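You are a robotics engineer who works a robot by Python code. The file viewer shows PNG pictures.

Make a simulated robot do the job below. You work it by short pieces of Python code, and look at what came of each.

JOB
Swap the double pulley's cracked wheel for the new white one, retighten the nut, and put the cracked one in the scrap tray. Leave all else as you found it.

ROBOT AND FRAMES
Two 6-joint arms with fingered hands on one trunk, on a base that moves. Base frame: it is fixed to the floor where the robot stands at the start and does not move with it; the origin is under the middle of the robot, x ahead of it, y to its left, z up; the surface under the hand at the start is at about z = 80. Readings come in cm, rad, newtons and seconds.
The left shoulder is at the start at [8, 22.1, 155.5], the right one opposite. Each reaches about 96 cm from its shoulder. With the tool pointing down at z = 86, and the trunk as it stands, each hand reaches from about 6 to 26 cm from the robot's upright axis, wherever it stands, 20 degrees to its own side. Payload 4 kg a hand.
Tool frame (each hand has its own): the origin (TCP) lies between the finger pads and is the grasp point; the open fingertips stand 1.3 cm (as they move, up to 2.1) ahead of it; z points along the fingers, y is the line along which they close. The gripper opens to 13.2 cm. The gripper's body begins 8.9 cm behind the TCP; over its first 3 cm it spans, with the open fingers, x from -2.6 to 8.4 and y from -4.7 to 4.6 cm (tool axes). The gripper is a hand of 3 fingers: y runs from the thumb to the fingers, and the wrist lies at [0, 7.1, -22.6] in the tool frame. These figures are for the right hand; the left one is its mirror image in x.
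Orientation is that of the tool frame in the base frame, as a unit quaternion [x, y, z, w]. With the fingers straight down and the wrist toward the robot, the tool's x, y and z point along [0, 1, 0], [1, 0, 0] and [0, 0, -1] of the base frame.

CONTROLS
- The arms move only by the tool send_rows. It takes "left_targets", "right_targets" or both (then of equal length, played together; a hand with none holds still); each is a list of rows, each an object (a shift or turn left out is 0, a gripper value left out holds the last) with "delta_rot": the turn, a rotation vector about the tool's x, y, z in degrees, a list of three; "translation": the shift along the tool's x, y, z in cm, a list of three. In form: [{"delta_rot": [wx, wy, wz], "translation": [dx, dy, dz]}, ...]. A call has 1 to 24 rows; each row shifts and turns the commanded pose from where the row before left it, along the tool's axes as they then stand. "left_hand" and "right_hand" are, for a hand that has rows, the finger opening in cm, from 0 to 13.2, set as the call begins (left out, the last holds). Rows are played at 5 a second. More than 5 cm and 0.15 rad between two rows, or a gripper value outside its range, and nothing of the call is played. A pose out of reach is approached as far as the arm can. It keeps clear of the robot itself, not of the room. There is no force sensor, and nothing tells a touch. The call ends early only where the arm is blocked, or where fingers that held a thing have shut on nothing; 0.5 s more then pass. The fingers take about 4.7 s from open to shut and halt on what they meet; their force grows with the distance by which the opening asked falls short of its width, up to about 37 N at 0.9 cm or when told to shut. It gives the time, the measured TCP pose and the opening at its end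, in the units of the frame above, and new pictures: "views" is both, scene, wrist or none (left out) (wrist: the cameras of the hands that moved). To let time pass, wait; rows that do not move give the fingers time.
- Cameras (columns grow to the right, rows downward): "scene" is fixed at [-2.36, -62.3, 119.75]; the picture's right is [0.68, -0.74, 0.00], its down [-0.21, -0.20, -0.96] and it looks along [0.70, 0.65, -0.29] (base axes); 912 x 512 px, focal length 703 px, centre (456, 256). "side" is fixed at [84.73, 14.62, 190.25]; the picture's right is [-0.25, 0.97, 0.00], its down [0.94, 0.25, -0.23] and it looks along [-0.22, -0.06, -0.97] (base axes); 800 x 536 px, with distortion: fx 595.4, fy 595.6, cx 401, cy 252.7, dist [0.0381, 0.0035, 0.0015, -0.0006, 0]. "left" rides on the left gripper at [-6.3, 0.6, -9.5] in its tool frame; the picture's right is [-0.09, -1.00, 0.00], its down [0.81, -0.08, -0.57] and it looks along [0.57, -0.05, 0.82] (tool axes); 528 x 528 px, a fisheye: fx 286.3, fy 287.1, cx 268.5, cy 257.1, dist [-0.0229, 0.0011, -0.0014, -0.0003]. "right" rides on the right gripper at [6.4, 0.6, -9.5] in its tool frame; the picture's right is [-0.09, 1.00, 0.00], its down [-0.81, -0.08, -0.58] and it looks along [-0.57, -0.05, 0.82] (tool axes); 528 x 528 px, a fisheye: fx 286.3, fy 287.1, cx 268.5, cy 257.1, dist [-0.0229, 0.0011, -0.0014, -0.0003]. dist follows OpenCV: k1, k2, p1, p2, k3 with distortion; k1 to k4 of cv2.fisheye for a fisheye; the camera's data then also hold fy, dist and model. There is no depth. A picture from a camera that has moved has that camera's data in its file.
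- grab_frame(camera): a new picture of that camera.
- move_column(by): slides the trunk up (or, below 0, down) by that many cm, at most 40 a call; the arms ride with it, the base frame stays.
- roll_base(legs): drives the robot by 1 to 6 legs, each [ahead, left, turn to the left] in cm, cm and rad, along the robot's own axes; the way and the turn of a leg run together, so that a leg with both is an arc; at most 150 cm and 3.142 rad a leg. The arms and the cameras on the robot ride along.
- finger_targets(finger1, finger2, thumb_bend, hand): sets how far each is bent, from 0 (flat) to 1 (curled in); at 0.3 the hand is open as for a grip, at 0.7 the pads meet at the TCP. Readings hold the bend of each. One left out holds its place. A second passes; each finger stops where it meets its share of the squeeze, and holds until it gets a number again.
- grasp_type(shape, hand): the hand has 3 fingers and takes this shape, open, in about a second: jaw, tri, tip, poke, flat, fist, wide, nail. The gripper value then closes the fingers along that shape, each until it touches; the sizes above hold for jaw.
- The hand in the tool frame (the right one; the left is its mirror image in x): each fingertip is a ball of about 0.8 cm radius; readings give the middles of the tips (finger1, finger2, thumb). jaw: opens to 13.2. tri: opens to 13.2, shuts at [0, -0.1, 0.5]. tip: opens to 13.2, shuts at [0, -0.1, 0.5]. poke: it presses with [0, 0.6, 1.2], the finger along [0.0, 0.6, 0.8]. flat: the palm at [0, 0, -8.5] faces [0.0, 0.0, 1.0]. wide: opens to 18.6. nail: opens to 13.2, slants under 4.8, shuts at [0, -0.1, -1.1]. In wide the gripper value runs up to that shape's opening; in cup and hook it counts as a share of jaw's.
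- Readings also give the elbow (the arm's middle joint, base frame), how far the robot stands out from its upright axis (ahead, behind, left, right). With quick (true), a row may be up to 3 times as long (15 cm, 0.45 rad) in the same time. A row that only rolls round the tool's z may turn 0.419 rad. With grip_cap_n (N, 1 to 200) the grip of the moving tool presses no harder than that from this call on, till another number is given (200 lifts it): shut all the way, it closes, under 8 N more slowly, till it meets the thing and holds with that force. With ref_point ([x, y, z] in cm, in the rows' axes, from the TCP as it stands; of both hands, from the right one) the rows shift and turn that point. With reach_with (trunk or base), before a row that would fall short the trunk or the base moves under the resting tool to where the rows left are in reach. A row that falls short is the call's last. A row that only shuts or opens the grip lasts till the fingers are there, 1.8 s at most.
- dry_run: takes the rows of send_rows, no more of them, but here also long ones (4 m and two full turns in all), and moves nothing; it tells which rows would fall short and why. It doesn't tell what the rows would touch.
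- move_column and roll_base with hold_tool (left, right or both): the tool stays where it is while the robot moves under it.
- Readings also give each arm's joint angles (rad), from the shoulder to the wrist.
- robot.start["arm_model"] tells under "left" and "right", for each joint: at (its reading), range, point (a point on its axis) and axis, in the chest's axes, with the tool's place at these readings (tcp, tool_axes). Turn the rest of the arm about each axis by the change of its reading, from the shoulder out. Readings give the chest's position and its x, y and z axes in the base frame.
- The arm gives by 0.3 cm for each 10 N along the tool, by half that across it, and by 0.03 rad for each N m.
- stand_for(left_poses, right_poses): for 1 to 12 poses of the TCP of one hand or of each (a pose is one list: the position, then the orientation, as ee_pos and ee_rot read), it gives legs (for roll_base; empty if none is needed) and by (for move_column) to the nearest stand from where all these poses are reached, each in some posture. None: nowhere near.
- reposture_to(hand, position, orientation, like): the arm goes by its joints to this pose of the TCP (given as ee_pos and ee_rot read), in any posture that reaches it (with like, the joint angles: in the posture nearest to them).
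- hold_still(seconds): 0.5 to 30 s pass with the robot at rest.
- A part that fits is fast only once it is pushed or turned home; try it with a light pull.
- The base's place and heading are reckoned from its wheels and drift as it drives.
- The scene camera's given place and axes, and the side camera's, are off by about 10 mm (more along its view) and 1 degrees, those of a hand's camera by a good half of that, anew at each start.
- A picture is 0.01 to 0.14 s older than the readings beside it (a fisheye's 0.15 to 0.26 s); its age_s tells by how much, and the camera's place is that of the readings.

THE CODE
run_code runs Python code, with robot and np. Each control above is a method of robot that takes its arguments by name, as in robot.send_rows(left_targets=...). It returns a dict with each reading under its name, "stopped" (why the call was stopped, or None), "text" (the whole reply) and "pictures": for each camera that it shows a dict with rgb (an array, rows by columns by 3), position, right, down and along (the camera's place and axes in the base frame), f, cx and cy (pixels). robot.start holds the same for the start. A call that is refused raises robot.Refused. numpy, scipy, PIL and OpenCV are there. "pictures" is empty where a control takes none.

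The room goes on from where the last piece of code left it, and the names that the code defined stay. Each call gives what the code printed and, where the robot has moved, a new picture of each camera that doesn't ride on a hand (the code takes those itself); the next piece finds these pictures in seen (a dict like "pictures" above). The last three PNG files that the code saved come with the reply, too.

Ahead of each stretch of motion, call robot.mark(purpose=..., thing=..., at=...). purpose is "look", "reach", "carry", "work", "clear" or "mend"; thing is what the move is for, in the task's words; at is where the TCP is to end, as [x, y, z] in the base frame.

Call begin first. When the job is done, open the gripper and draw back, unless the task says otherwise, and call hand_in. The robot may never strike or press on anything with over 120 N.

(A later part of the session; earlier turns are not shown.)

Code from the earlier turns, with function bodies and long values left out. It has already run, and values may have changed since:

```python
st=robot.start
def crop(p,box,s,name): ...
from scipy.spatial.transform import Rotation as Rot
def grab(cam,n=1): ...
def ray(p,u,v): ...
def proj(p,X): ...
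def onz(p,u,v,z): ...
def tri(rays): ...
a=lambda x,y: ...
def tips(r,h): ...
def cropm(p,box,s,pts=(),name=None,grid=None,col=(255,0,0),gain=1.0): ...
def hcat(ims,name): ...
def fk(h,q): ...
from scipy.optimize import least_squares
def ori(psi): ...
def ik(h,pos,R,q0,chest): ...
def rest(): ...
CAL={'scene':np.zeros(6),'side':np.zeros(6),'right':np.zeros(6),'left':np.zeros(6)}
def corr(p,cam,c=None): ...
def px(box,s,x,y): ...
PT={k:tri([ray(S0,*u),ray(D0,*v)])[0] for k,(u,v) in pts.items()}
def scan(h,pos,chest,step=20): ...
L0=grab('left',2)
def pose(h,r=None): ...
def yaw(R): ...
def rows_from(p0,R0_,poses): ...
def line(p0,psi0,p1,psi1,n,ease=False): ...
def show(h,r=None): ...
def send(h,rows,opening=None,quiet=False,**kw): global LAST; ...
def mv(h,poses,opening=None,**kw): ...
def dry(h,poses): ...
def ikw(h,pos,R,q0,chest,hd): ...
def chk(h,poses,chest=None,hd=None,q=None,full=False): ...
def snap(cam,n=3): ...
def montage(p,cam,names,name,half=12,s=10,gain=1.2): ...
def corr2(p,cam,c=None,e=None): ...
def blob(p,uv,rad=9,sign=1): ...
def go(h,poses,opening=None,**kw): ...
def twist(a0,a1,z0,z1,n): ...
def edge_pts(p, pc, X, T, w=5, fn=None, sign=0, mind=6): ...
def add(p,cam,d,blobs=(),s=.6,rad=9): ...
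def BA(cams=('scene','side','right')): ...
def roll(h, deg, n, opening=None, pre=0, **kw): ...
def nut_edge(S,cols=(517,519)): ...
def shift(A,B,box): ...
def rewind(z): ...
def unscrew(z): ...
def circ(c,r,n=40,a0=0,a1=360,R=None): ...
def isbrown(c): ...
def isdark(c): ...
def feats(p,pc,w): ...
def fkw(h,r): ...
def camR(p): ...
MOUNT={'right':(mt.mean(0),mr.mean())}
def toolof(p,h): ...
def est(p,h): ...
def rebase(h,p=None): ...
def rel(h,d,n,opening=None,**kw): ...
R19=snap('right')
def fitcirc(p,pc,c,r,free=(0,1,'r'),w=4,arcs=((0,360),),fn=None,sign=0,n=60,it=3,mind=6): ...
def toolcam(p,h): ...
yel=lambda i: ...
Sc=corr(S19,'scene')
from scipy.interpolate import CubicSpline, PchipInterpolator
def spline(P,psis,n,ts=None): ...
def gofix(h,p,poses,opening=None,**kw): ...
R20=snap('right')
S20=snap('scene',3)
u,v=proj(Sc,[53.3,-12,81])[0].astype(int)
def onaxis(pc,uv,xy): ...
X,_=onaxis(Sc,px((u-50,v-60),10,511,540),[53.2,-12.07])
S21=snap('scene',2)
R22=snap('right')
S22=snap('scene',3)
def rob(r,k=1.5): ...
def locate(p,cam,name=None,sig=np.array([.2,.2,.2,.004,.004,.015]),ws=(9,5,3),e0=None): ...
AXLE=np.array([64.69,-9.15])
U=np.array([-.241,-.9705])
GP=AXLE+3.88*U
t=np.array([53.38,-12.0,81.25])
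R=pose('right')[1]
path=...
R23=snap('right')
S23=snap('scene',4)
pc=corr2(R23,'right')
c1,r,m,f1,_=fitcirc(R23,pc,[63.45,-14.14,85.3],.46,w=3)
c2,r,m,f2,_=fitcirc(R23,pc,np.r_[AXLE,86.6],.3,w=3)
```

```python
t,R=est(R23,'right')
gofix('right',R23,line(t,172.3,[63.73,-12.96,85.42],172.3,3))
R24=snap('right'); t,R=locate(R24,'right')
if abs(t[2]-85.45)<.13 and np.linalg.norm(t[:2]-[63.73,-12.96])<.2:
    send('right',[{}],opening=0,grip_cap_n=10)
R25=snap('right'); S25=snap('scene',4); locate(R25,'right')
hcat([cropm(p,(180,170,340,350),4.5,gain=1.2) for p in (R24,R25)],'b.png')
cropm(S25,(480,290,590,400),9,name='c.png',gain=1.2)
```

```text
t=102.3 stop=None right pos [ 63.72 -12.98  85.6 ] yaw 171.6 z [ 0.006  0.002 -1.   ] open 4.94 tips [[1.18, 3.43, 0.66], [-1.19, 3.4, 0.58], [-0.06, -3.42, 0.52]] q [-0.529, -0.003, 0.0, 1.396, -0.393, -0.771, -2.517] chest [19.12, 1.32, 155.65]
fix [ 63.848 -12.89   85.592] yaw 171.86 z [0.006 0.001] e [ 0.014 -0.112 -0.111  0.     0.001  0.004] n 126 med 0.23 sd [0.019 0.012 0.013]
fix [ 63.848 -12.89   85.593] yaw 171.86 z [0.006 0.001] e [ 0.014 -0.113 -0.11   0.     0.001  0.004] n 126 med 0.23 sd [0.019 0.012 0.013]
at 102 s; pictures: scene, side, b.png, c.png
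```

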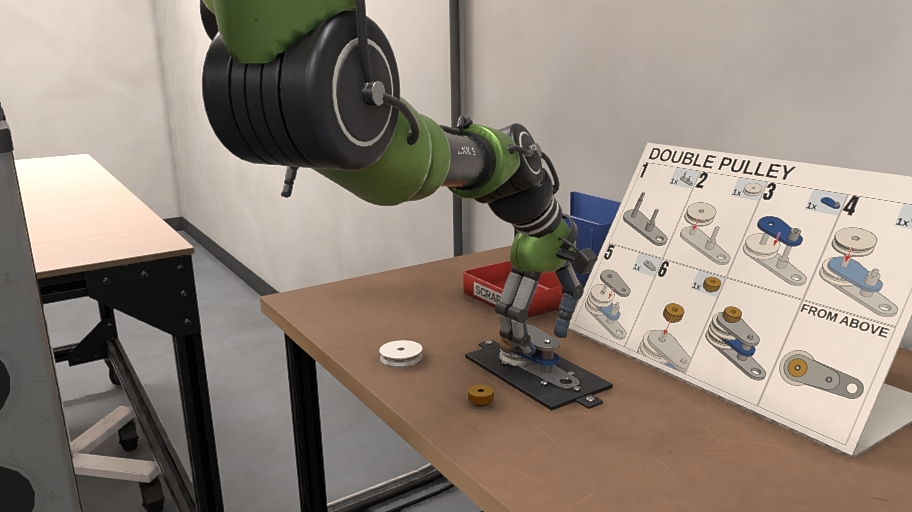

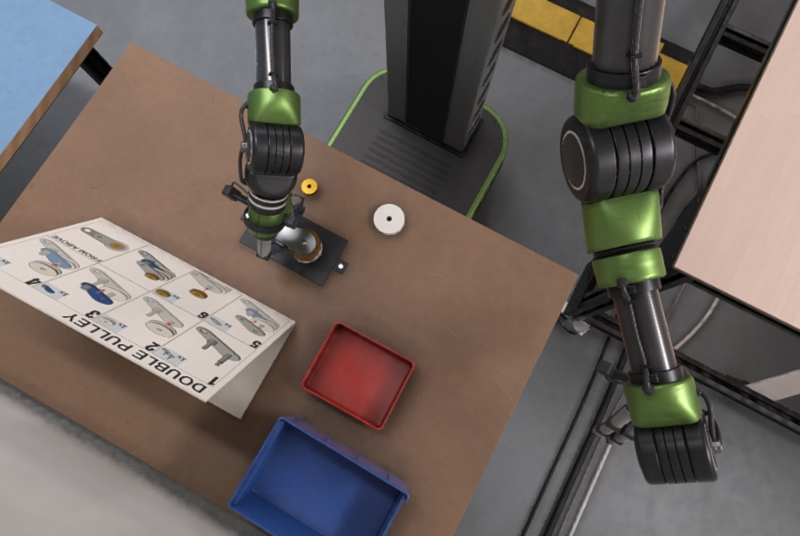

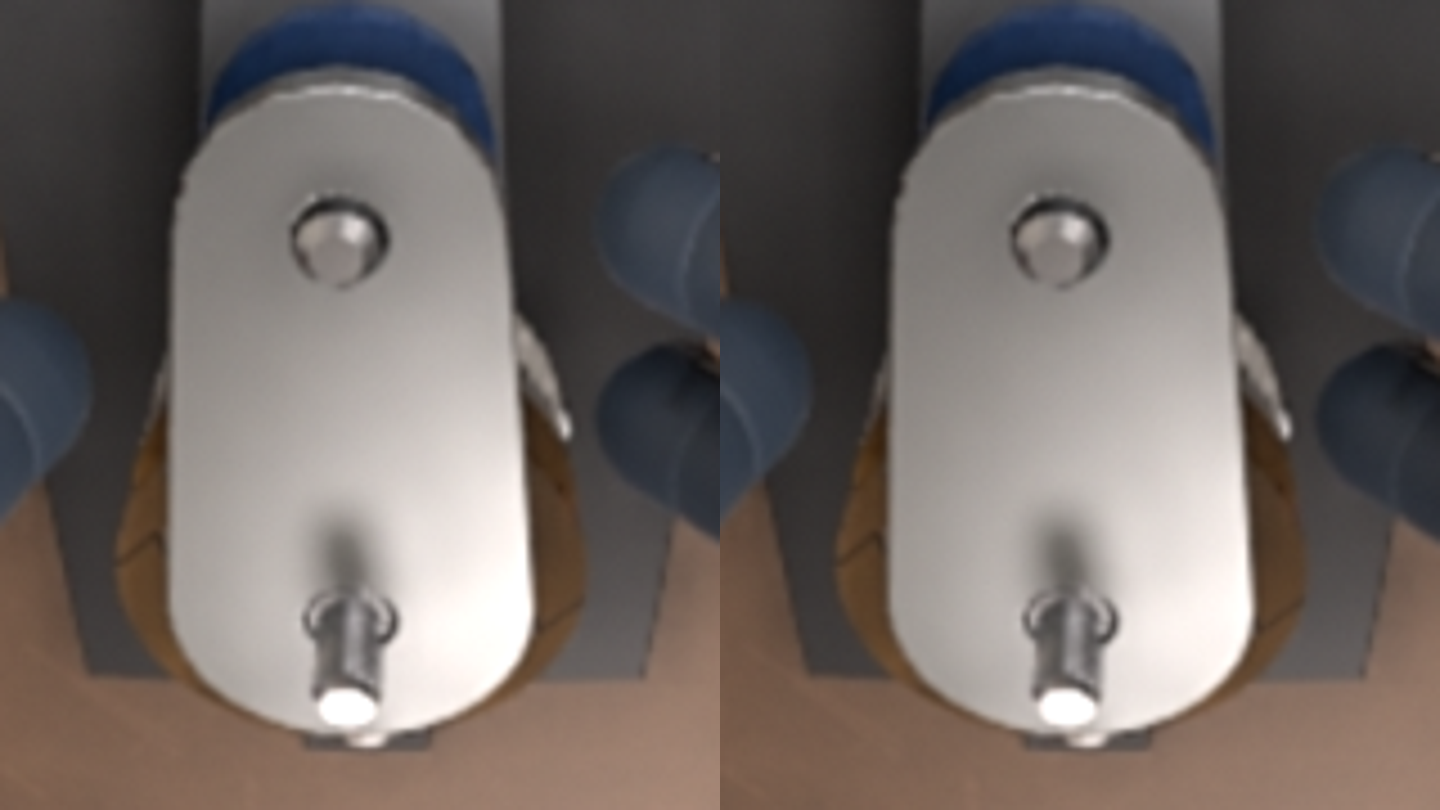

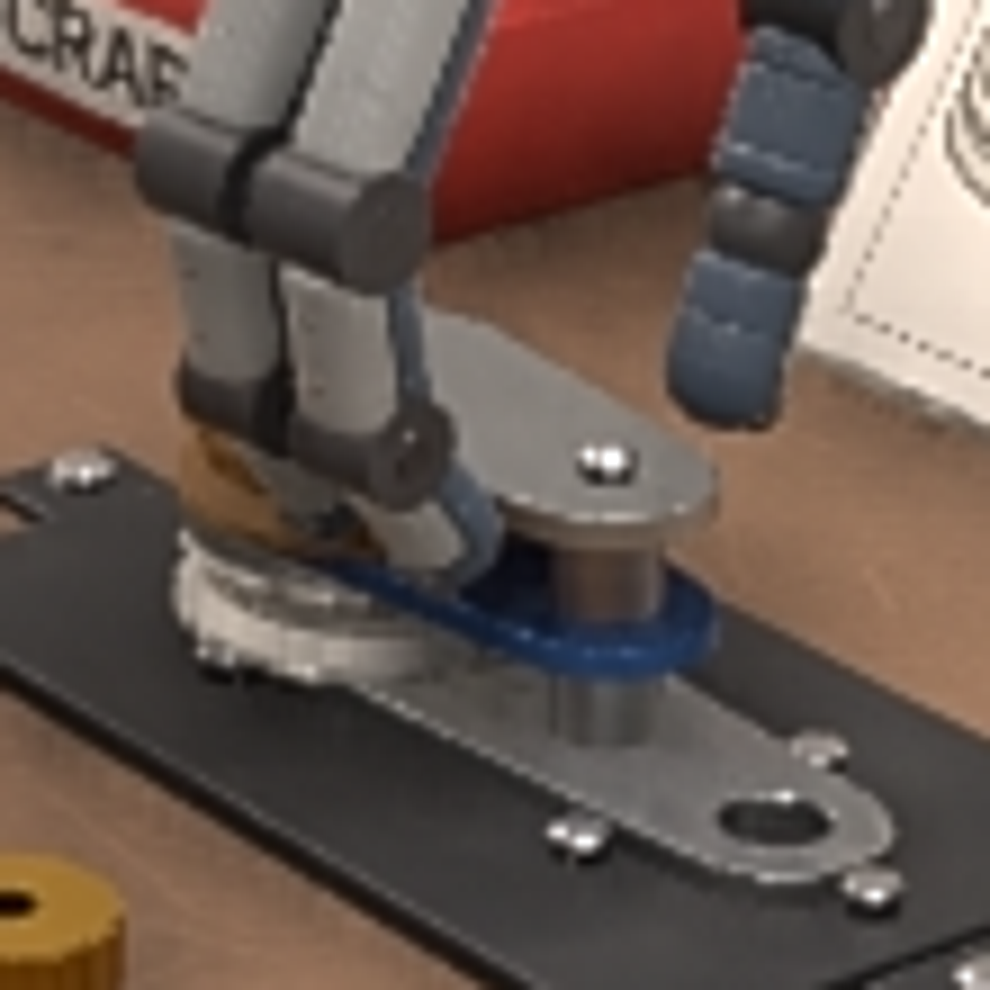

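```python
R=pose('right')[1]
send('right',[{'translation':[float(v) for v in R.inv().apply([-.03,-.06,-.19])]},{},{},{},{},{}],opening=0,grip_cap_n=12)
R25=snap('right'); S25=snap('scene',4); locate(R25,'right')
hcat([cropm(p,(180,170,340,350),4.5,gain=1.2) for p in (R24,R25)],'b.png')
cropm(S25,(480,290,590,400),9,name='c.png',gain=1.2)
```

```text
t=103.7 stop=None right pos [ 63.87 -13.02  85.44] yaw 171.6 z [ 0.006  0.002 -1.   ] open 3.04 tips [[1.22, 2.4, 0.51], [-1.18, 2.31, 0.51], [0.02, -2.26, 0.39]] q [-0.525, -0.002, 0.0, 1.388, -0.394, -0.764, -2.515] chest [19.12, 1.3, 155.65]
fix [ 63.832 -12.986  85.21 ] yaw 171.87 z [0.006 0.   ] e [ 0.079  0.146 -0.112 -0.001  0.     0.006] n 132 med 0.17 sd [0.018 0.011 0.013]
at 104 s; pictures: scene, side, b.png, c.png
```

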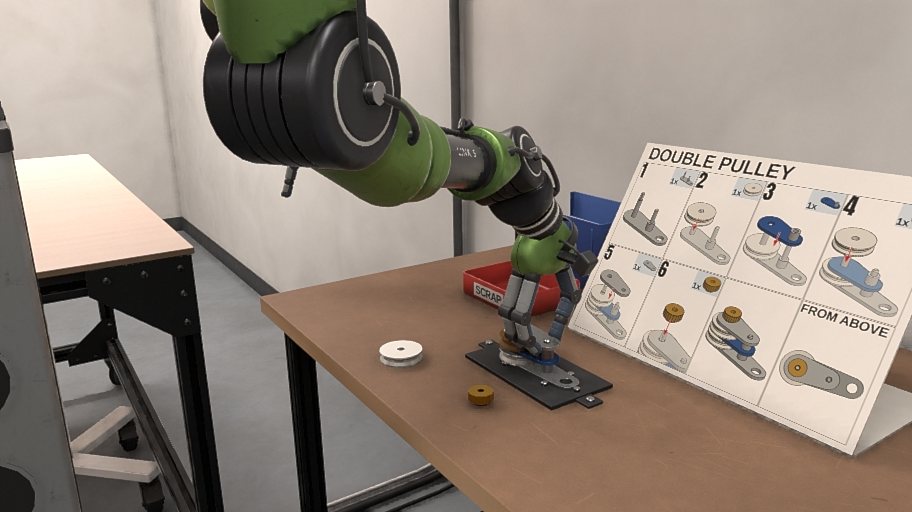

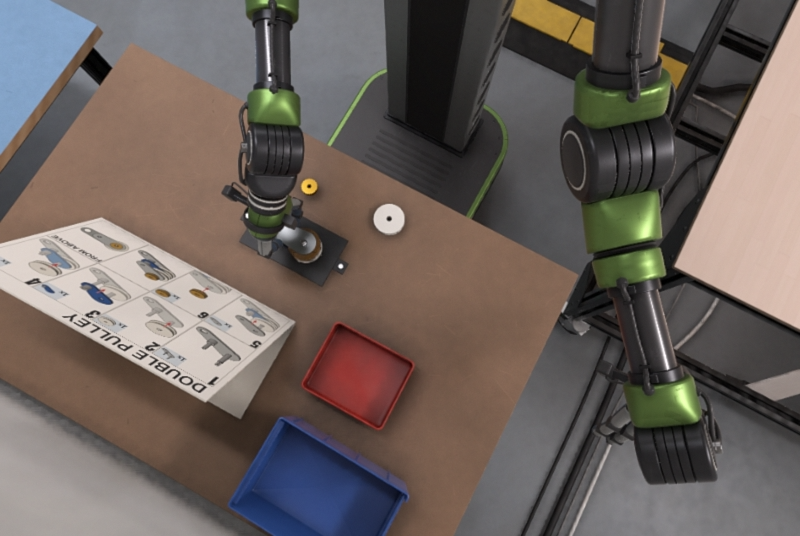

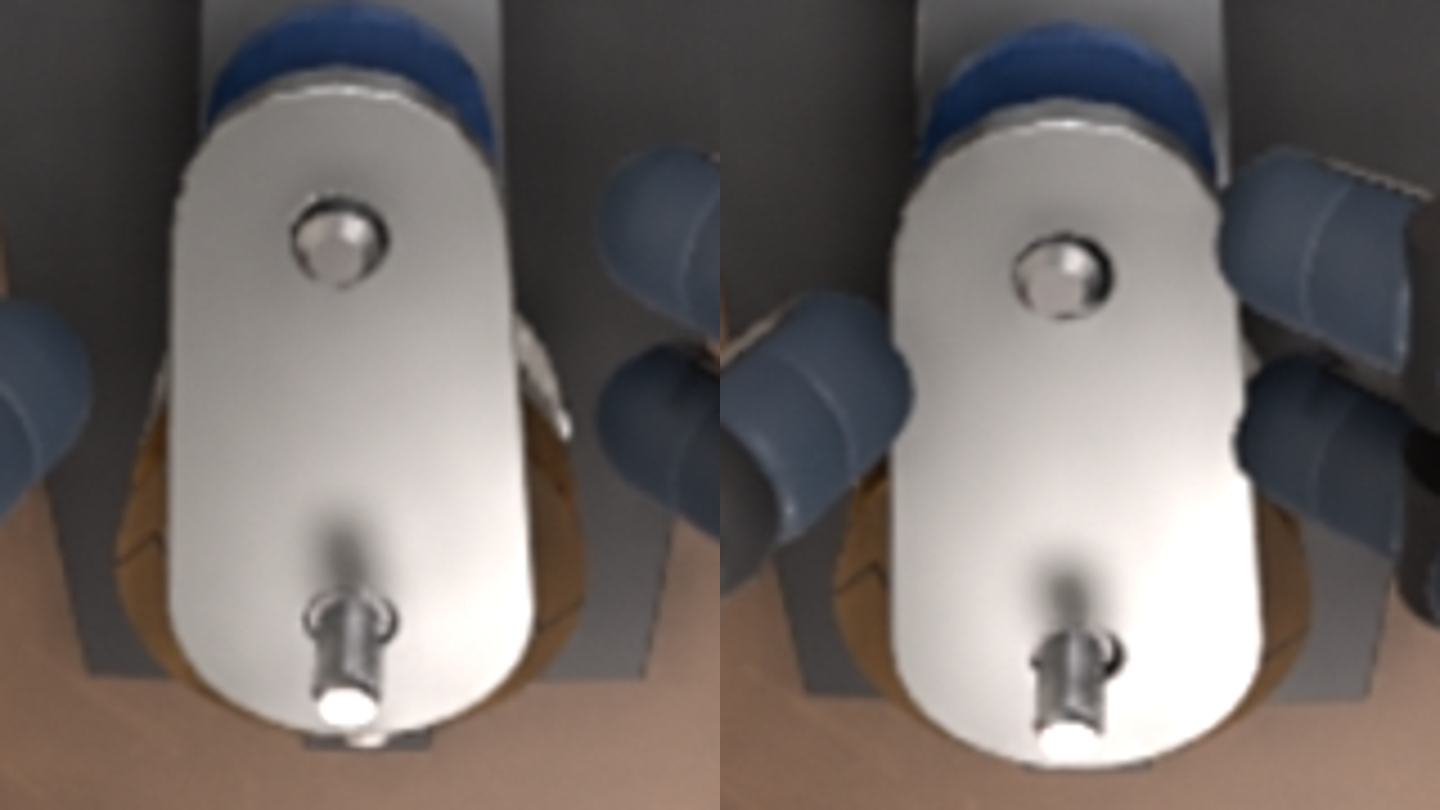

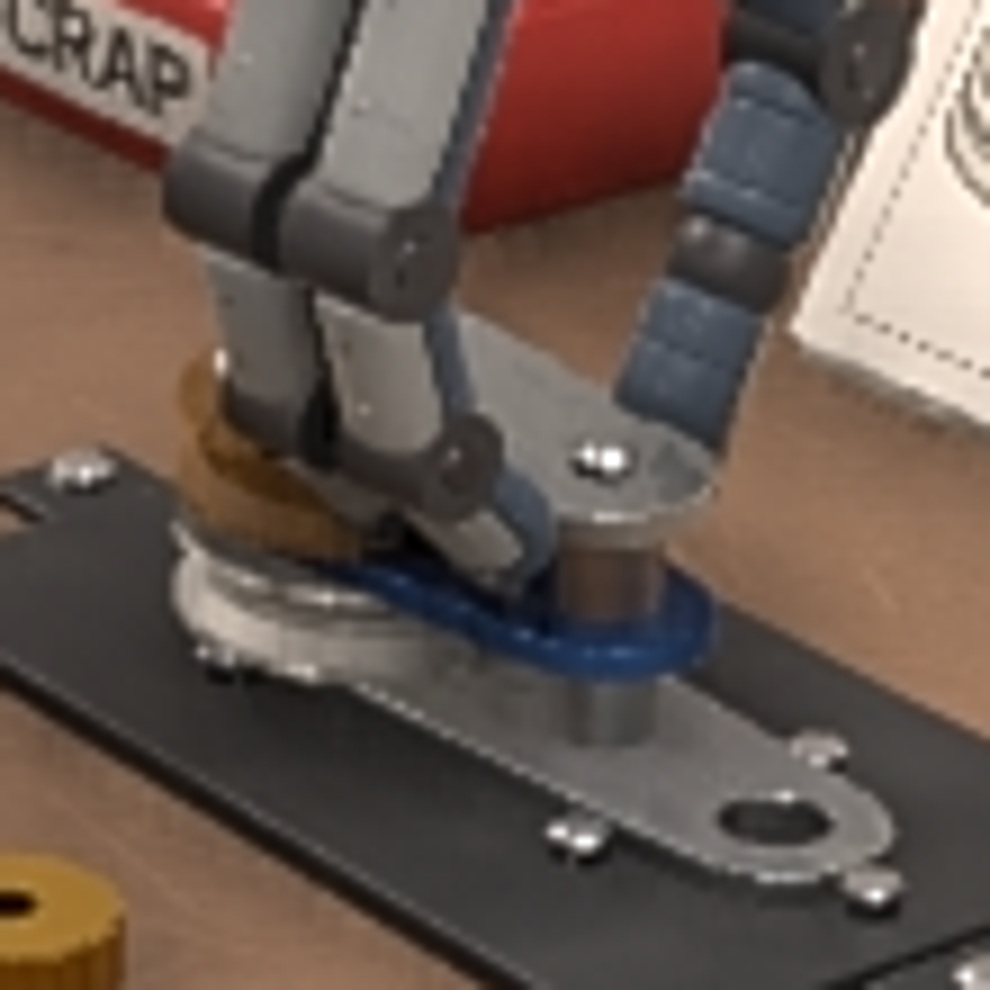

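```python
robot.mark(purpose='carry',thing='top plate',at=[52,-36,90])
rel('right',[-.02,0.03,.8],3)
R26=snap('right'); S26=snap('scene',3); locate(R26,'right'); sh,cc=shift(S25,S26,(496,358,585,392)); print(sh,cc)
if sh[1]>-.6:
    rel('right',[0,0,1.6],4)
R27=snap('right'); S27=snap('scene',3); locate(R27,'right'); print(shift(S25,S27,(496,358,585,392)))
hcat([cropm(p,(200,170,320,350),4,gain=1.2) for p in (R25,R26,R27)],'b.png')
hcat([cropm(p,(490,285,590,395),7,gain=1.2) for p in (S26,S27)],'c.png')
```

```text
t=104.7 stop=None right pos [ 63.64 -13.12  86.18] yaw 171.6 z [ 0.006  0.002 -1.   ] open 3.01 tips [[1.22, 2.4, 0.51], [-1.18, 2.31, 0.51], [0.02, -2.26, 0.39]] q [-0.525, -0.012, 0.0, 1.422, -0.384, -0.787, -2.529] chest [19.1, 1.32, 155.66]
fix [ 63.755 -12.992  85.865] yaw 171.89 z [0.005 0.001] e [ 0.112  0.071 -0.302  0.001 -0.     0.004] n 136 med 0.21 sd [0.019 0.012 0.013]
[-0.239  0.006] 0.98
t=105.8 stop=None right pos [ 63.67 -13.04  87.79] yaw 171.6 z [ 0.006  0.002 -1.   ] open 3.01 tips [[1.22, 2.4, 0.51], [-1.18, 2.31, 0.51], [0.02, -2.26, 0.39]] q [-0.529, -0.023, 0.0, 1.484, -0.368, -0.834, -2.552] chest [19.11, 1.32, 155.65]
fix [ 63.672 -12.914  87.519] yaw 171.90 z [0.007 0.003] e [ 0.141  0.122 -0.282  0.001 -0.     0.004] n 129 med 0.19 sd [0.025 0.017 0.016]
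(array([-0.232,  0.017], dtype=float32), 0.97)
at 106 s; pictures: scene, side, b.png, c.png
```

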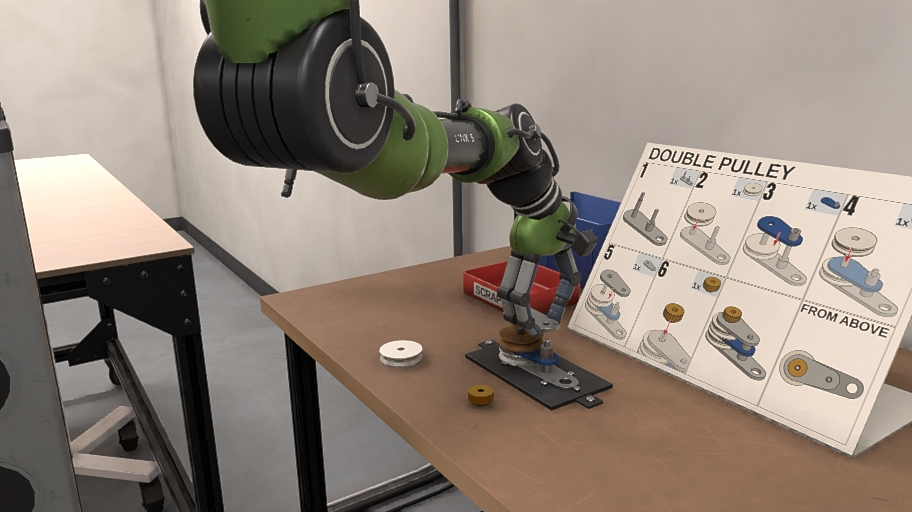

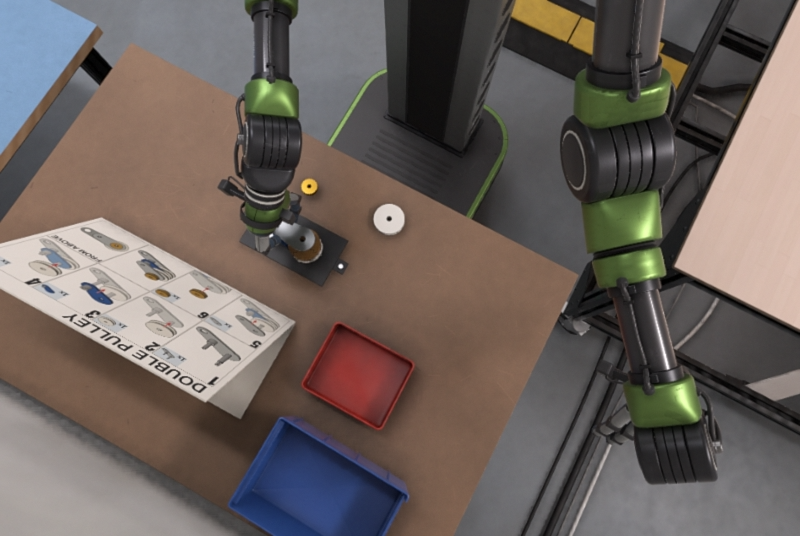

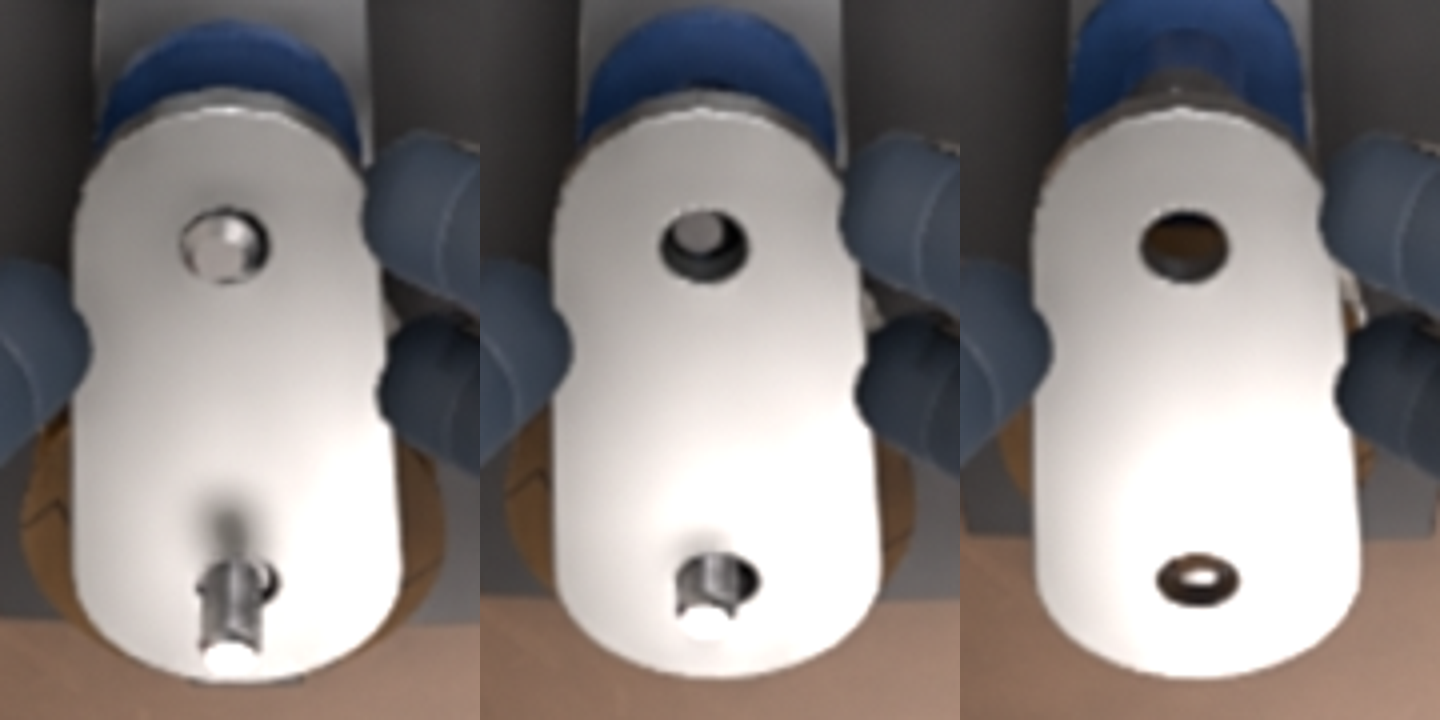

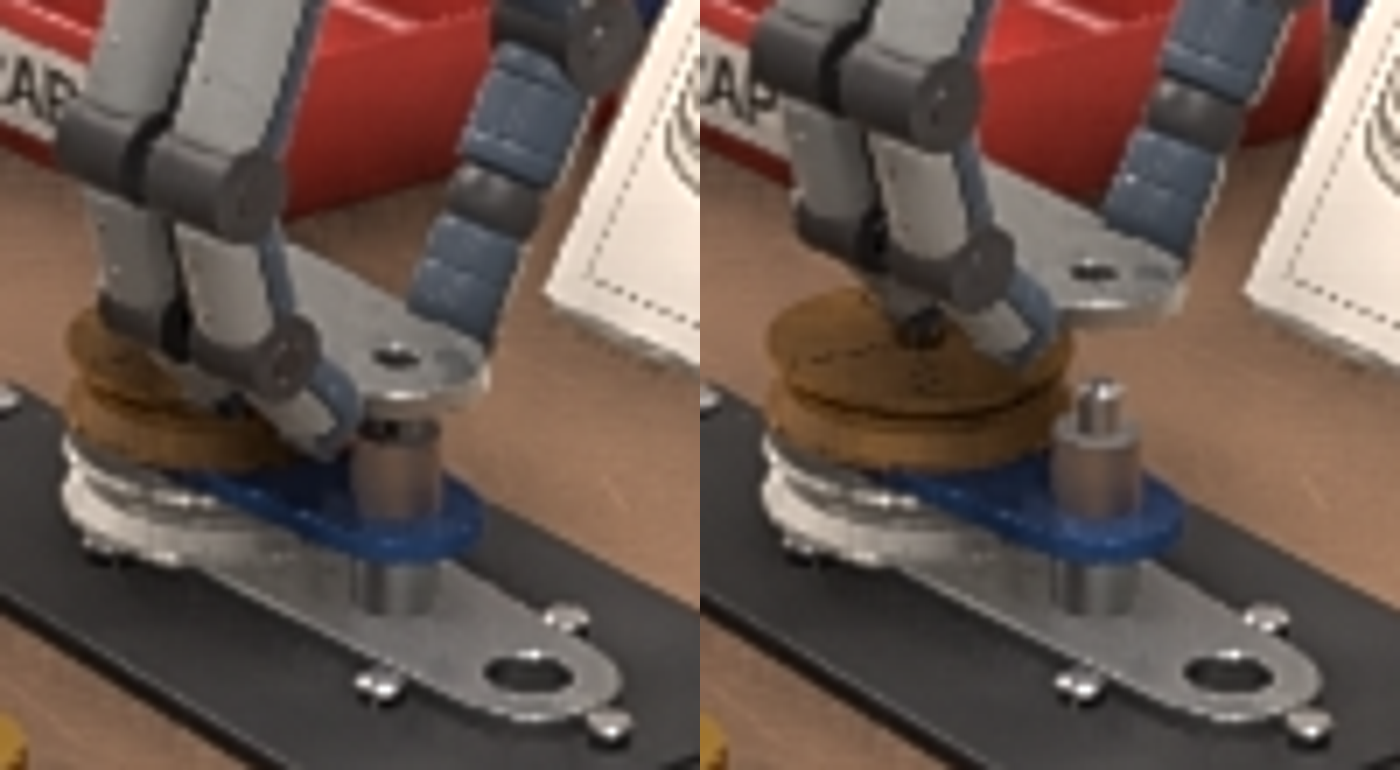

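```python
tr_,Rr_=pose('right'); tl_,Rl_=pose('left')
n=18
pr=spline([tr_,tr_+[-.1,-.6,1.5],[61.5,-22,90.5],[58.5,-35,90.5]],[171.6,171.6,160,146],n,ts=[0,.15,.55,1])
pl=line(tl_,yaw(Rl_),[66,-1.5,92.5],-154,n)
pl=[(np.r_[p[:2],92.5+3*(1-(i+1)/n)**4],R) for i,(p,R) in enumerate(pl)]
chk('right',pr); chk('left',pl)
a=dict(right_targets=rows_from(tr_,Rr_,pr),left_targets=rows_from(tl_,Rl_,pl))
d=robot.dry_run(**a); print(d['text'])
if 'every row is in reach' in d['text']:
    robot.mark(purpose='reach',thing='cracked wheel',at=[64.7,-9.1,84.5])
    LAST=robot.send_rows(**a,left_hand=7.6); show('right'); show('left')
    L1=snap('left'); R28=snap('right',2)
    cropm(L1,(0,0,528,528),2,proj(L1,np.vstack([tips(LAST,'left'),list(PT.values())])),'a.png')
    hcat([cropm(p,(200,170,320,350),4,gain=1.) for p in (R27,R28)],'b.png')
```

```text
[0.43, 0.41, 0.4, 0.39, 0.39, 0.39, 0.4, 0.4, 0.41, 0.4, 0.4, 0.39, 0.37, 0.36, 0.34, 0.32, 0.3, 0.27] [ 0.03  -0.133  0.     1.668 -0.262 -0.881 -2.728]
[0.05, 0.06, 0.09, 0.11, 0.14, 0.18, 0.21, 0.25, 0.28, 0.32, 0.36, 0.39, 0.43, 0.47, 0.52, 0.56, 0.61, 0.66] [-0.493 -0.013  0.     1.601 -0.658 -1.349 -1.877]
every row is in reach
left fingertips at the last pose, as now bent (base frame): [[58.8, -3.7, 92.2], [59.8, -5.8, 92.2], [72.7, 1.8, 92.3]]
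right fingertips at the last pose, as now bent (base frame): [[55.9, -34.7, 90.1], [57.2, -32.7, 90.1], [60.5, -36.3, 90.2]]
t=110.9 stop=None right pos [ 58.58 -35.09  90.48] yaw 146.2 z [ 0.  0. -1.] open 2.99 tips [[1.16, 2.32, 0.49], [-1.18, 2.31, 0.51], [0.02, -2.26, 0.39]] q [0.03, -0.141, 0.0, 1.684, -0.26, -0.883, -2.73] chest [19.05, 1.07, 155.4]
t=110.9 stop=None left pos [66.04 -1.48 92.84] yaw -153.9 z [ 0.  0. -1.] open 7.59 tips [[-1.25, 4.58, 0.46], [1.27, 4.58, 0.52], [-0.02, -4.61, 0.35]] q [-0.492, -0.024, 0.0, 1.63, -0.658, -1.358, -1.885] chest [19.05, 1.07, 155.4]
at 111 s; pictures: scene, side, a.png, b.png
```

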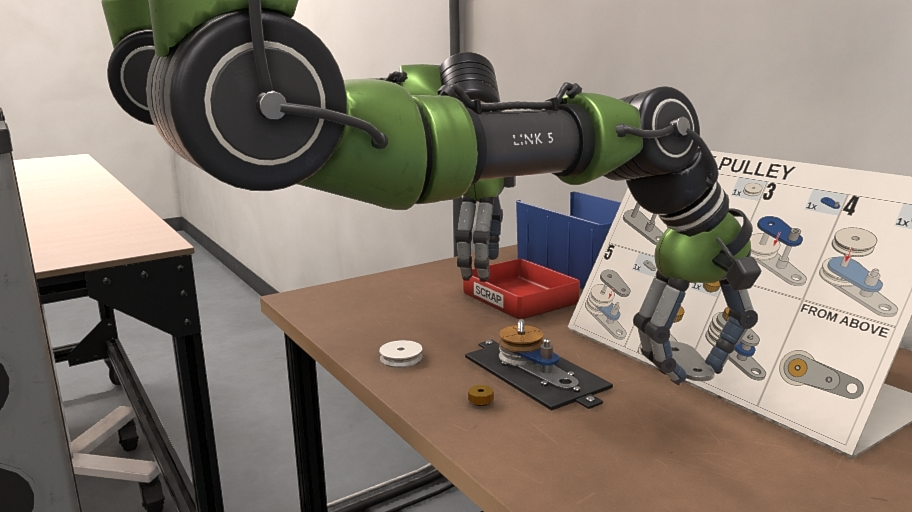

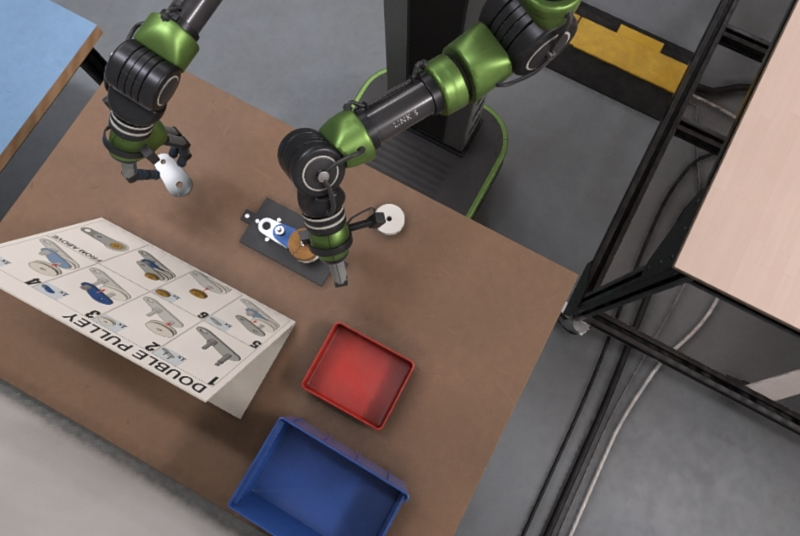

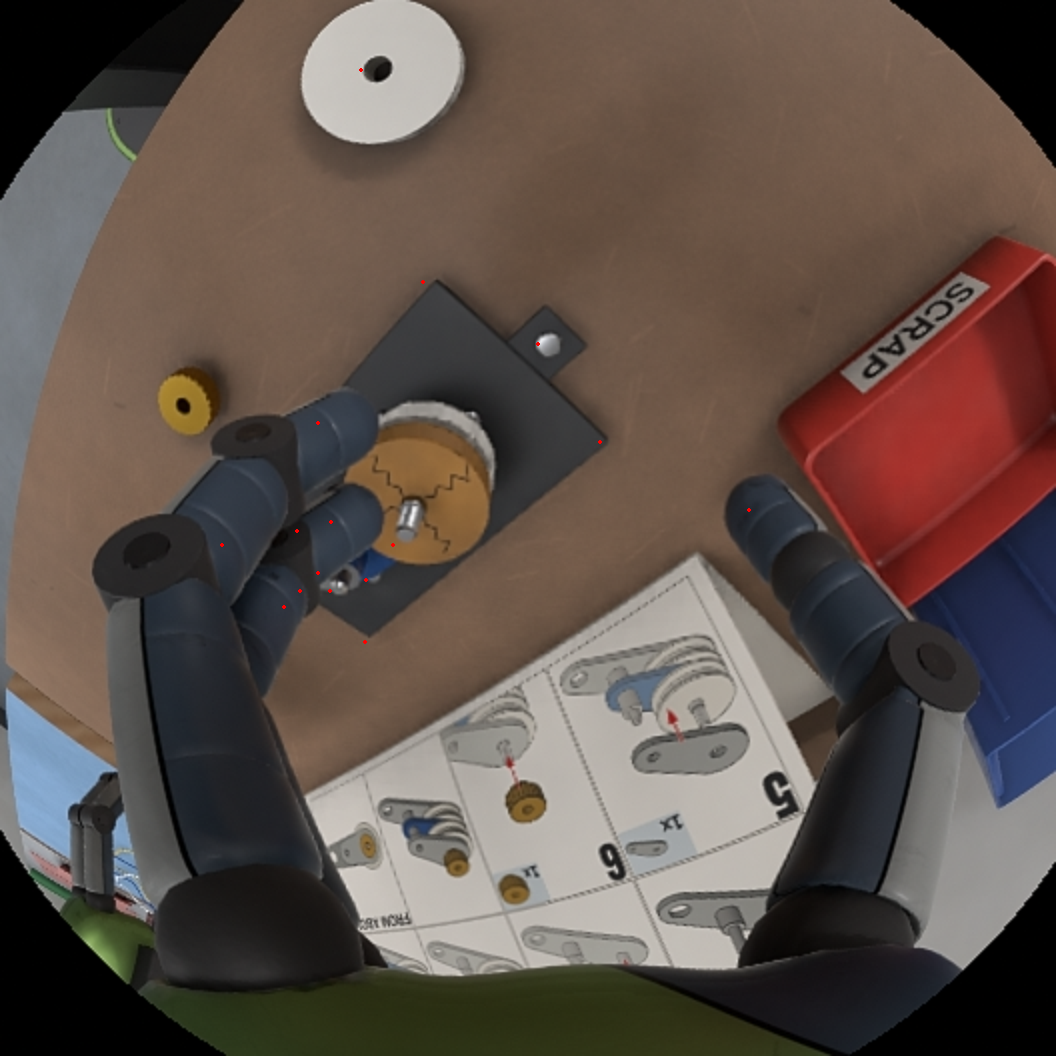

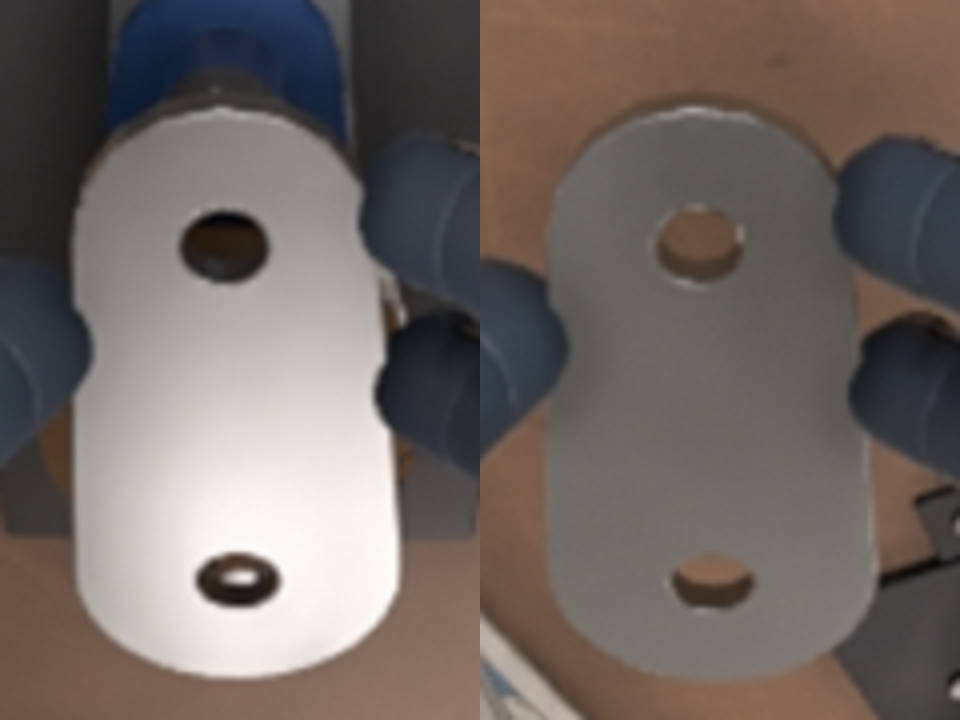

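```python
MOUNT['left']=(np.array([-6.34,.59,-9.5]),Rot.from_matrix(np.array([[-.093,-.996,0],[.814,-.076,-.575],[.573,-.053,.818]]).T))
L0['r']=st; PT['new']=np.array([55.37,4.19,81.69])
c,r,m,_,_=fitcirc(R23,corr2(R23,'right'),[53.1,-12.05,81.85],.41); print('nut on table',c,r,m); NUT=c
LOBS=[]
for X,uv in zip(tips(st,'left'),[(225,415),(243,503),(859,519)]): LOBS.append((L0,X,px((0,0),2,*uv),1.5,False))
for X,uv in zip(tips(L1['r'],'left'),[(343,424),(352,514),(758,508)]): LOBS.append((L1,X,px((0,0),2,*uv),1.5,False))
for X,uv in [(PT['new'],(378,69)),(PT['boltL'],(548,345)),(PT['c3'],(435,282)),(PT['c4'],(608,442)),(PT['c2'],(369,637)),(NUT,(183,405))]: LOBS.append((L1,X,px((0,0),2,*uv),.8,True))
def calL(extra=()):
    pics=list({id(o[0]):o[0] for o in LOBS if o[4]}.values()); pics+=[p for p,_ in extra if all(p is not q for q in pics)]
    def f(x):
        r=list(x[:6]/(.6*np.array([1,1,1.5,.017,.017,.017]))); E={id(p):x[6+6*i:12+6*i] for i,p in enumerate(pics)}
        for p,X,uv,s,w in LOBS: r+=list(rob((proj(corr2(p,'left',x[:6],E[id(p)]) if w else corr(p,'left',x[:6]),X)[0]-uv)/s,3))
        for p,(X,ff,nr,s) in extra: r+=list(rob(((proj(corr2(p,'left',x[:6],E[id(p)]),X)-ff)*nr).sum(1)/s))
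        for p in pics: r+=list(E[id(p)]/np.array([.15,.15,.15,.004,.004,.012]))
        return np.array(r)
    s=least_squares(f,np.r_[CAL['left'],np.concatenate([p.get('e',np.zeros(6)) for p in pics])],x_scale='jac'); CAL['left']=s.x[:6]; print('cal',s.x[:6],'cost',s.cost)
    for i,p in enumerate(pics): p['e']=s.x[6+6*i:12+6*i]; print(p['e'],est(p,'left')[0])
calL()
t,R=est(L1,'left')
gofix('left',L1,spline([t,[64.9,-7.5,90.3],[64.65,-9.12,88.3]],[-154,-184,-194],6))
L2=snap('left'); S29=snap('scene'); locate(L2,'left')
cropm(L2,(0,0,528,528),2,np.vstack([proj(corr(L2,'left'),tips(LAST,'left')),feats(L2,corr2(L2,'left'),3)[1]]),'a.png')
```

```text
nut on table [ 53.231 -12.053  81.85 ] 0.4079228890583832 0.047735307344594344
cal [-0.388  0.109 -0.255 -0.002  0.003 -0.008] cost 10.690937628740816
[-0.072  0.029 -0.071 -0.     0.001  0.009] [65.959 -1.477 92.71 ]
Traceback (most recent call last):
  File "code37", line 21, in <module>
    gofix('left',L1,spline([t,[64.9,-7.5,90.3],[64.65,-9.12,88.3]],[-154,-184,-194],6))
    ~~~~~^^^^^^^^^^^^^^^^^^^^^^^^^^^^^^^^^^^^^^^^^^^^^^^^^^^^^^^^^^^^^^^^^^^^^^^^^^^^^^
  File "code30", line 8, in gofix
    return send(h,rows_from(t,R,poses),opening,**kw)
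  File "code6", line 22, in send
    r=robot.send_rows(**a,**kw); LAST=r
Refused: row 1 steps farther than a row can; nothing moved
at 111 s; pictures: scene, side
```

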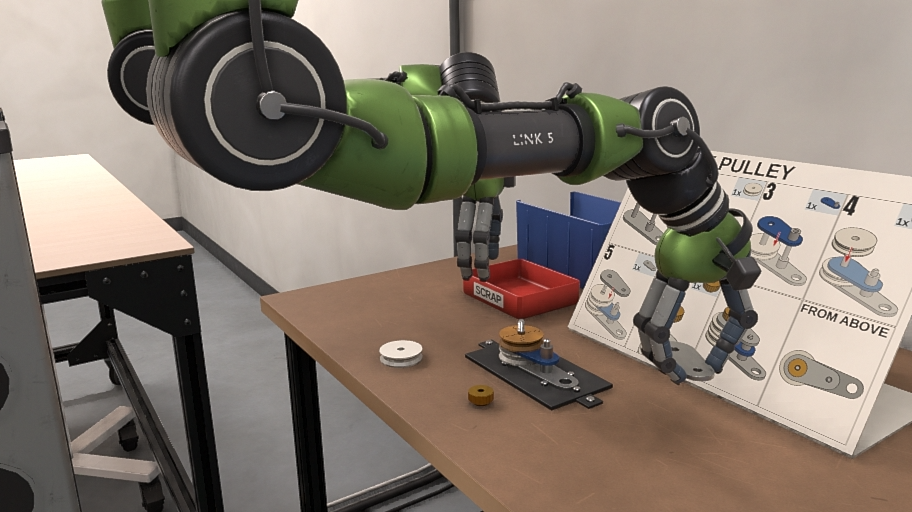

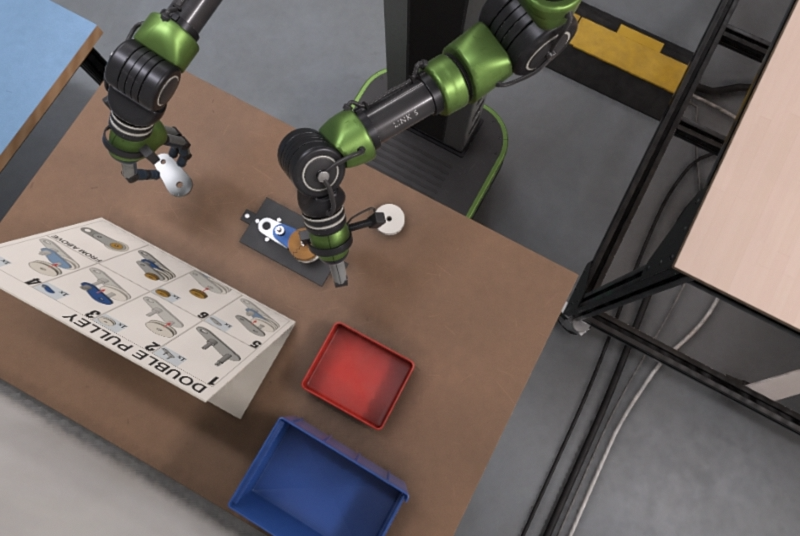

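```python
gofix('left',L1,spline([t,[64.9,-7.5,89.8],[64.65,-9.12,87.3]],[-154,-181,-194],7))
L2=snap('left'); S29=snap('scene'); locate(L2,'left')
cropm(L2,(0,0,528,528),2,np.vstack([proj(corr(L2,'left'),tips(LAST,'left')),feats(L2,corr2(L2,'left'),3)[1]]),'a.png')
```

```text
t=112.7 stop=None left pos [64.65 -9.15 87.32] yaw 165.2 z [-0.002  0.006 -1.   ] open 7.59 tips [[-1.25, 4.58, 0.46], [1.27, 4.58, 0.52], [-0.02, -4.61, 0.35]] q [-0.581, 0.021, 0.0, 1.421, -0.469, -0.888, -2.374] chest [19.07, 1.04, 155.41]
fix [64.661 -8.876 87.545] yaw 167.40 z [-0.006 -0.001] e [-0.002  0.315  0.186 -0.008  0.004  0.034] n 144 med 0.15 sd [0.024 0.021 0.016]
at 113 s; pictures: scene, side, a.png
```

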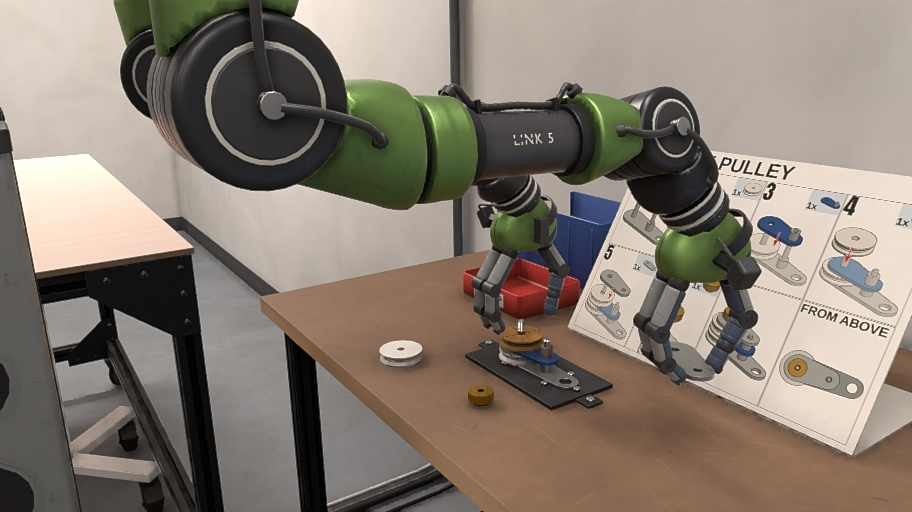

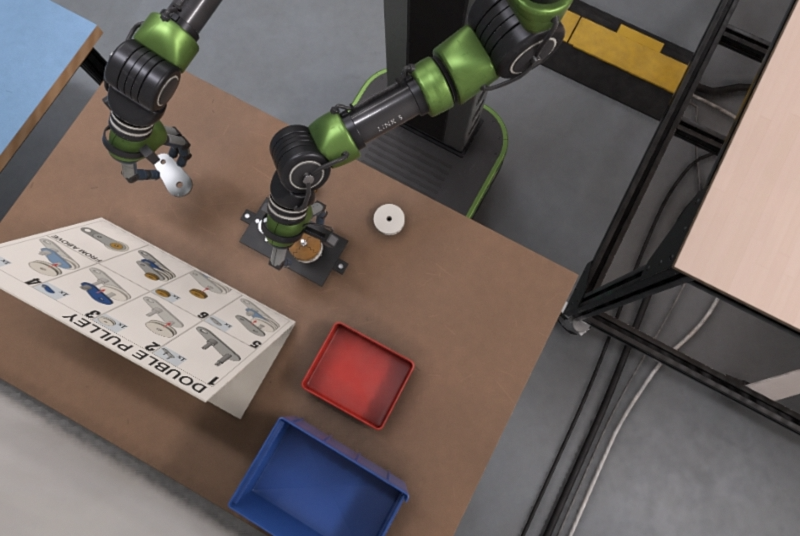

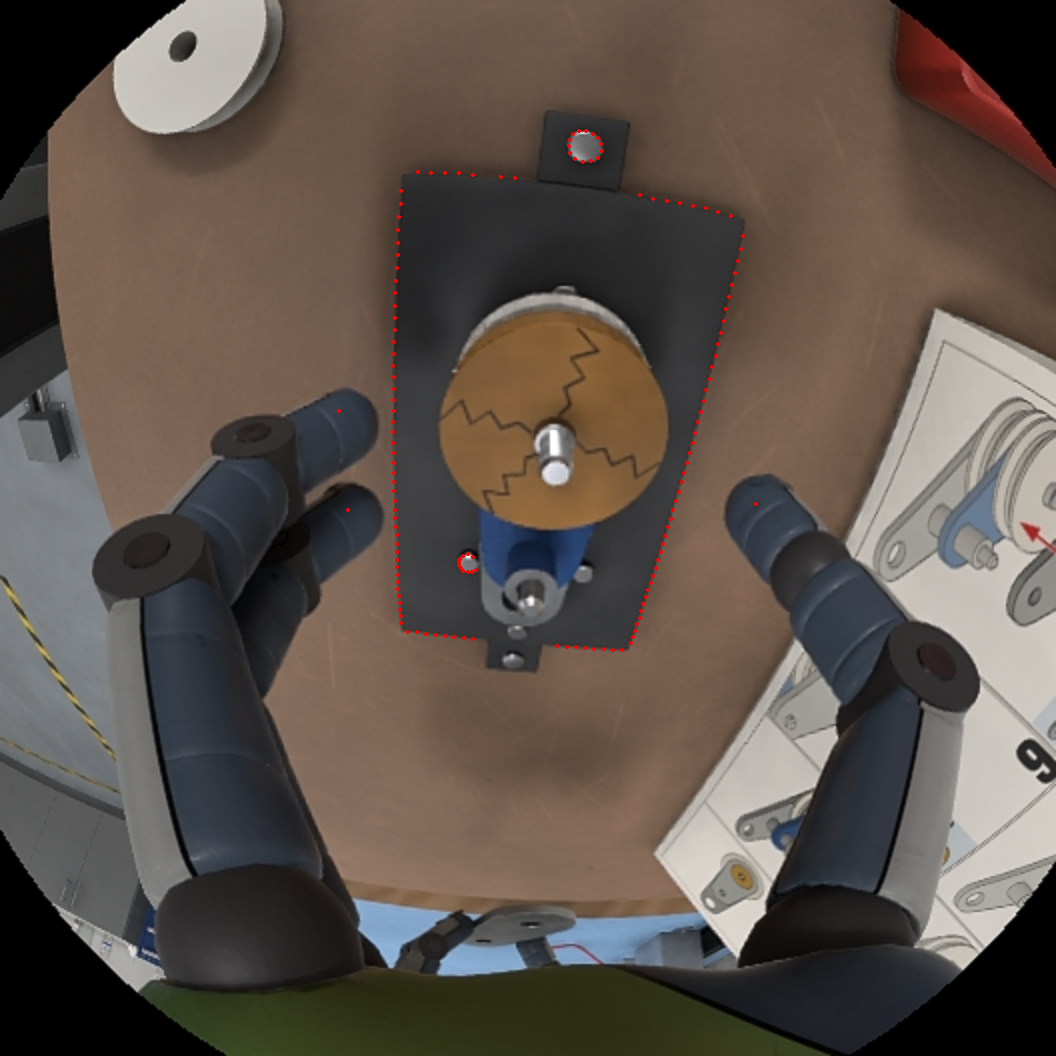

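```python
def nomtips(p,h,T):
    t,R=toolof(p,h); return t+R.apply(np.array(T,float))
LOBS=[o for o in LOBS if o[4]]
for X,uv in zip(nomtips(L0,'left',[[-1.2,7.41,.48],[1.2,7.41,.48],[0,-7.48,.39]]),[(225,415),(243,503),(859,519)]): LOBS.append((L0,X,px((0,0),2,*uv),1.2,False))
for X,uv in zip(nomtips(L1,'left',[[-1.2,4.58,.51],[1.2,4.58,.51],[0,-4.64,.37]]),[(344,422),(353,514),(757,508)]): LOBS.append((L1,X,px((0,0),2,*uv),1.2,False))
LOBS.append((L2,PT['new'],px((0,0),2,182,46),.8,True))
for i in range(2): calL([(p,feats(p,corr2(p,'left'),4)) for p in (L1,L2)])
for p,X,uv,s,w in LOBS: print(np.round(proj(corr2(p,'left') if w else corr(p,'left'),X)[0]-uv,1),end=' ')
t,R=locate(L2,'left'); pc=corr2(L2,'left')
cw,r,m,f1,_=fitcirc(L2,pc,[64.65,-9.12,84.78],2.9,arcs=((170,345),)); print('wheel',cw,r,m)
cs,r,m,f2,_=fitcirc(L2,pc,[64.65,-9.12,86.6],.3,w=3); print('stud',cs,r,m)
print('stud tri',tri([ray(pc,*proj(pc,cs)[0]),ray(corr2(R23,'right'),*proj(corr2(R23,'right'),c2)[0])]))
Sc=corr(S29,'scene')
cropm(S29,(465,280,585,390),9,proj(Sc,np.vstack([t+R.apply(np.array([[-1.2,4.58,.51],[1.2,4.58,.51],[0,-4.64,.37]])),circ(cw,2.9,24)[0],circ(cs,.3,8)[0]])),'b.png',gain=1.2)
cropm(L2,(205,135,350,320),5.5,np.vstack([f1,f2[::4]]),'a.png',gain=1.2)
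```

```text
cal [-0.388 -0.03  -0.337 -0.007 -0.    -0.012] cost 38.62060096223015
[ 0.065 -0.015 -0.249  0.001  0.003  0.004] [66.095 -1.521 92.533]
[ 0.047  0.194  0.168 -0.003  0.001  0.033] [64.709 -8.997 87.528]
cal [-0.385 -0.031 -0.338 -0.007 -0.001 -0.012] cost 38.79380611729223
[ 0.066 -0.012 -0.249  0.001  0.003  0.004] [66.097 -1.518 92.532]
[ 0.047  0.194  0.168 -0.003  0.001  0.033] [64.709 -8.997 87.528]
[-1.5  0.6] [ 0.7 -0.1] [ 0.3 -0.4] [0.4 0.4] [0.3 0.5] [-0.2  1.1] [ 0.6 -0.2] [0.3 0.7] [-1.1  0.5] [-0.4 -1.2] [-0.7 -0.1] [0.8 1. ] [-0.8  0.8] fix [64.71  -8.986 87.524] yaw 167.33 z [-0.003  0.003] e [ 0.047  0.205  0.165 -0.004  0.001  0.033] n 144 med 0.14 sd [0.024 0.021 0.016]
wheel [64.676 -8.975 84.78 ] 2.826089696521683 0.0777182202833796
stud [64.705 -8.911 86.6  ] 0.29561877942990356 0.09574572236269324
stud tri (array([64.679, -9.019, 86.414]), [0.018, 0.018])
at 113 s; pictures: b.png, a.png
```

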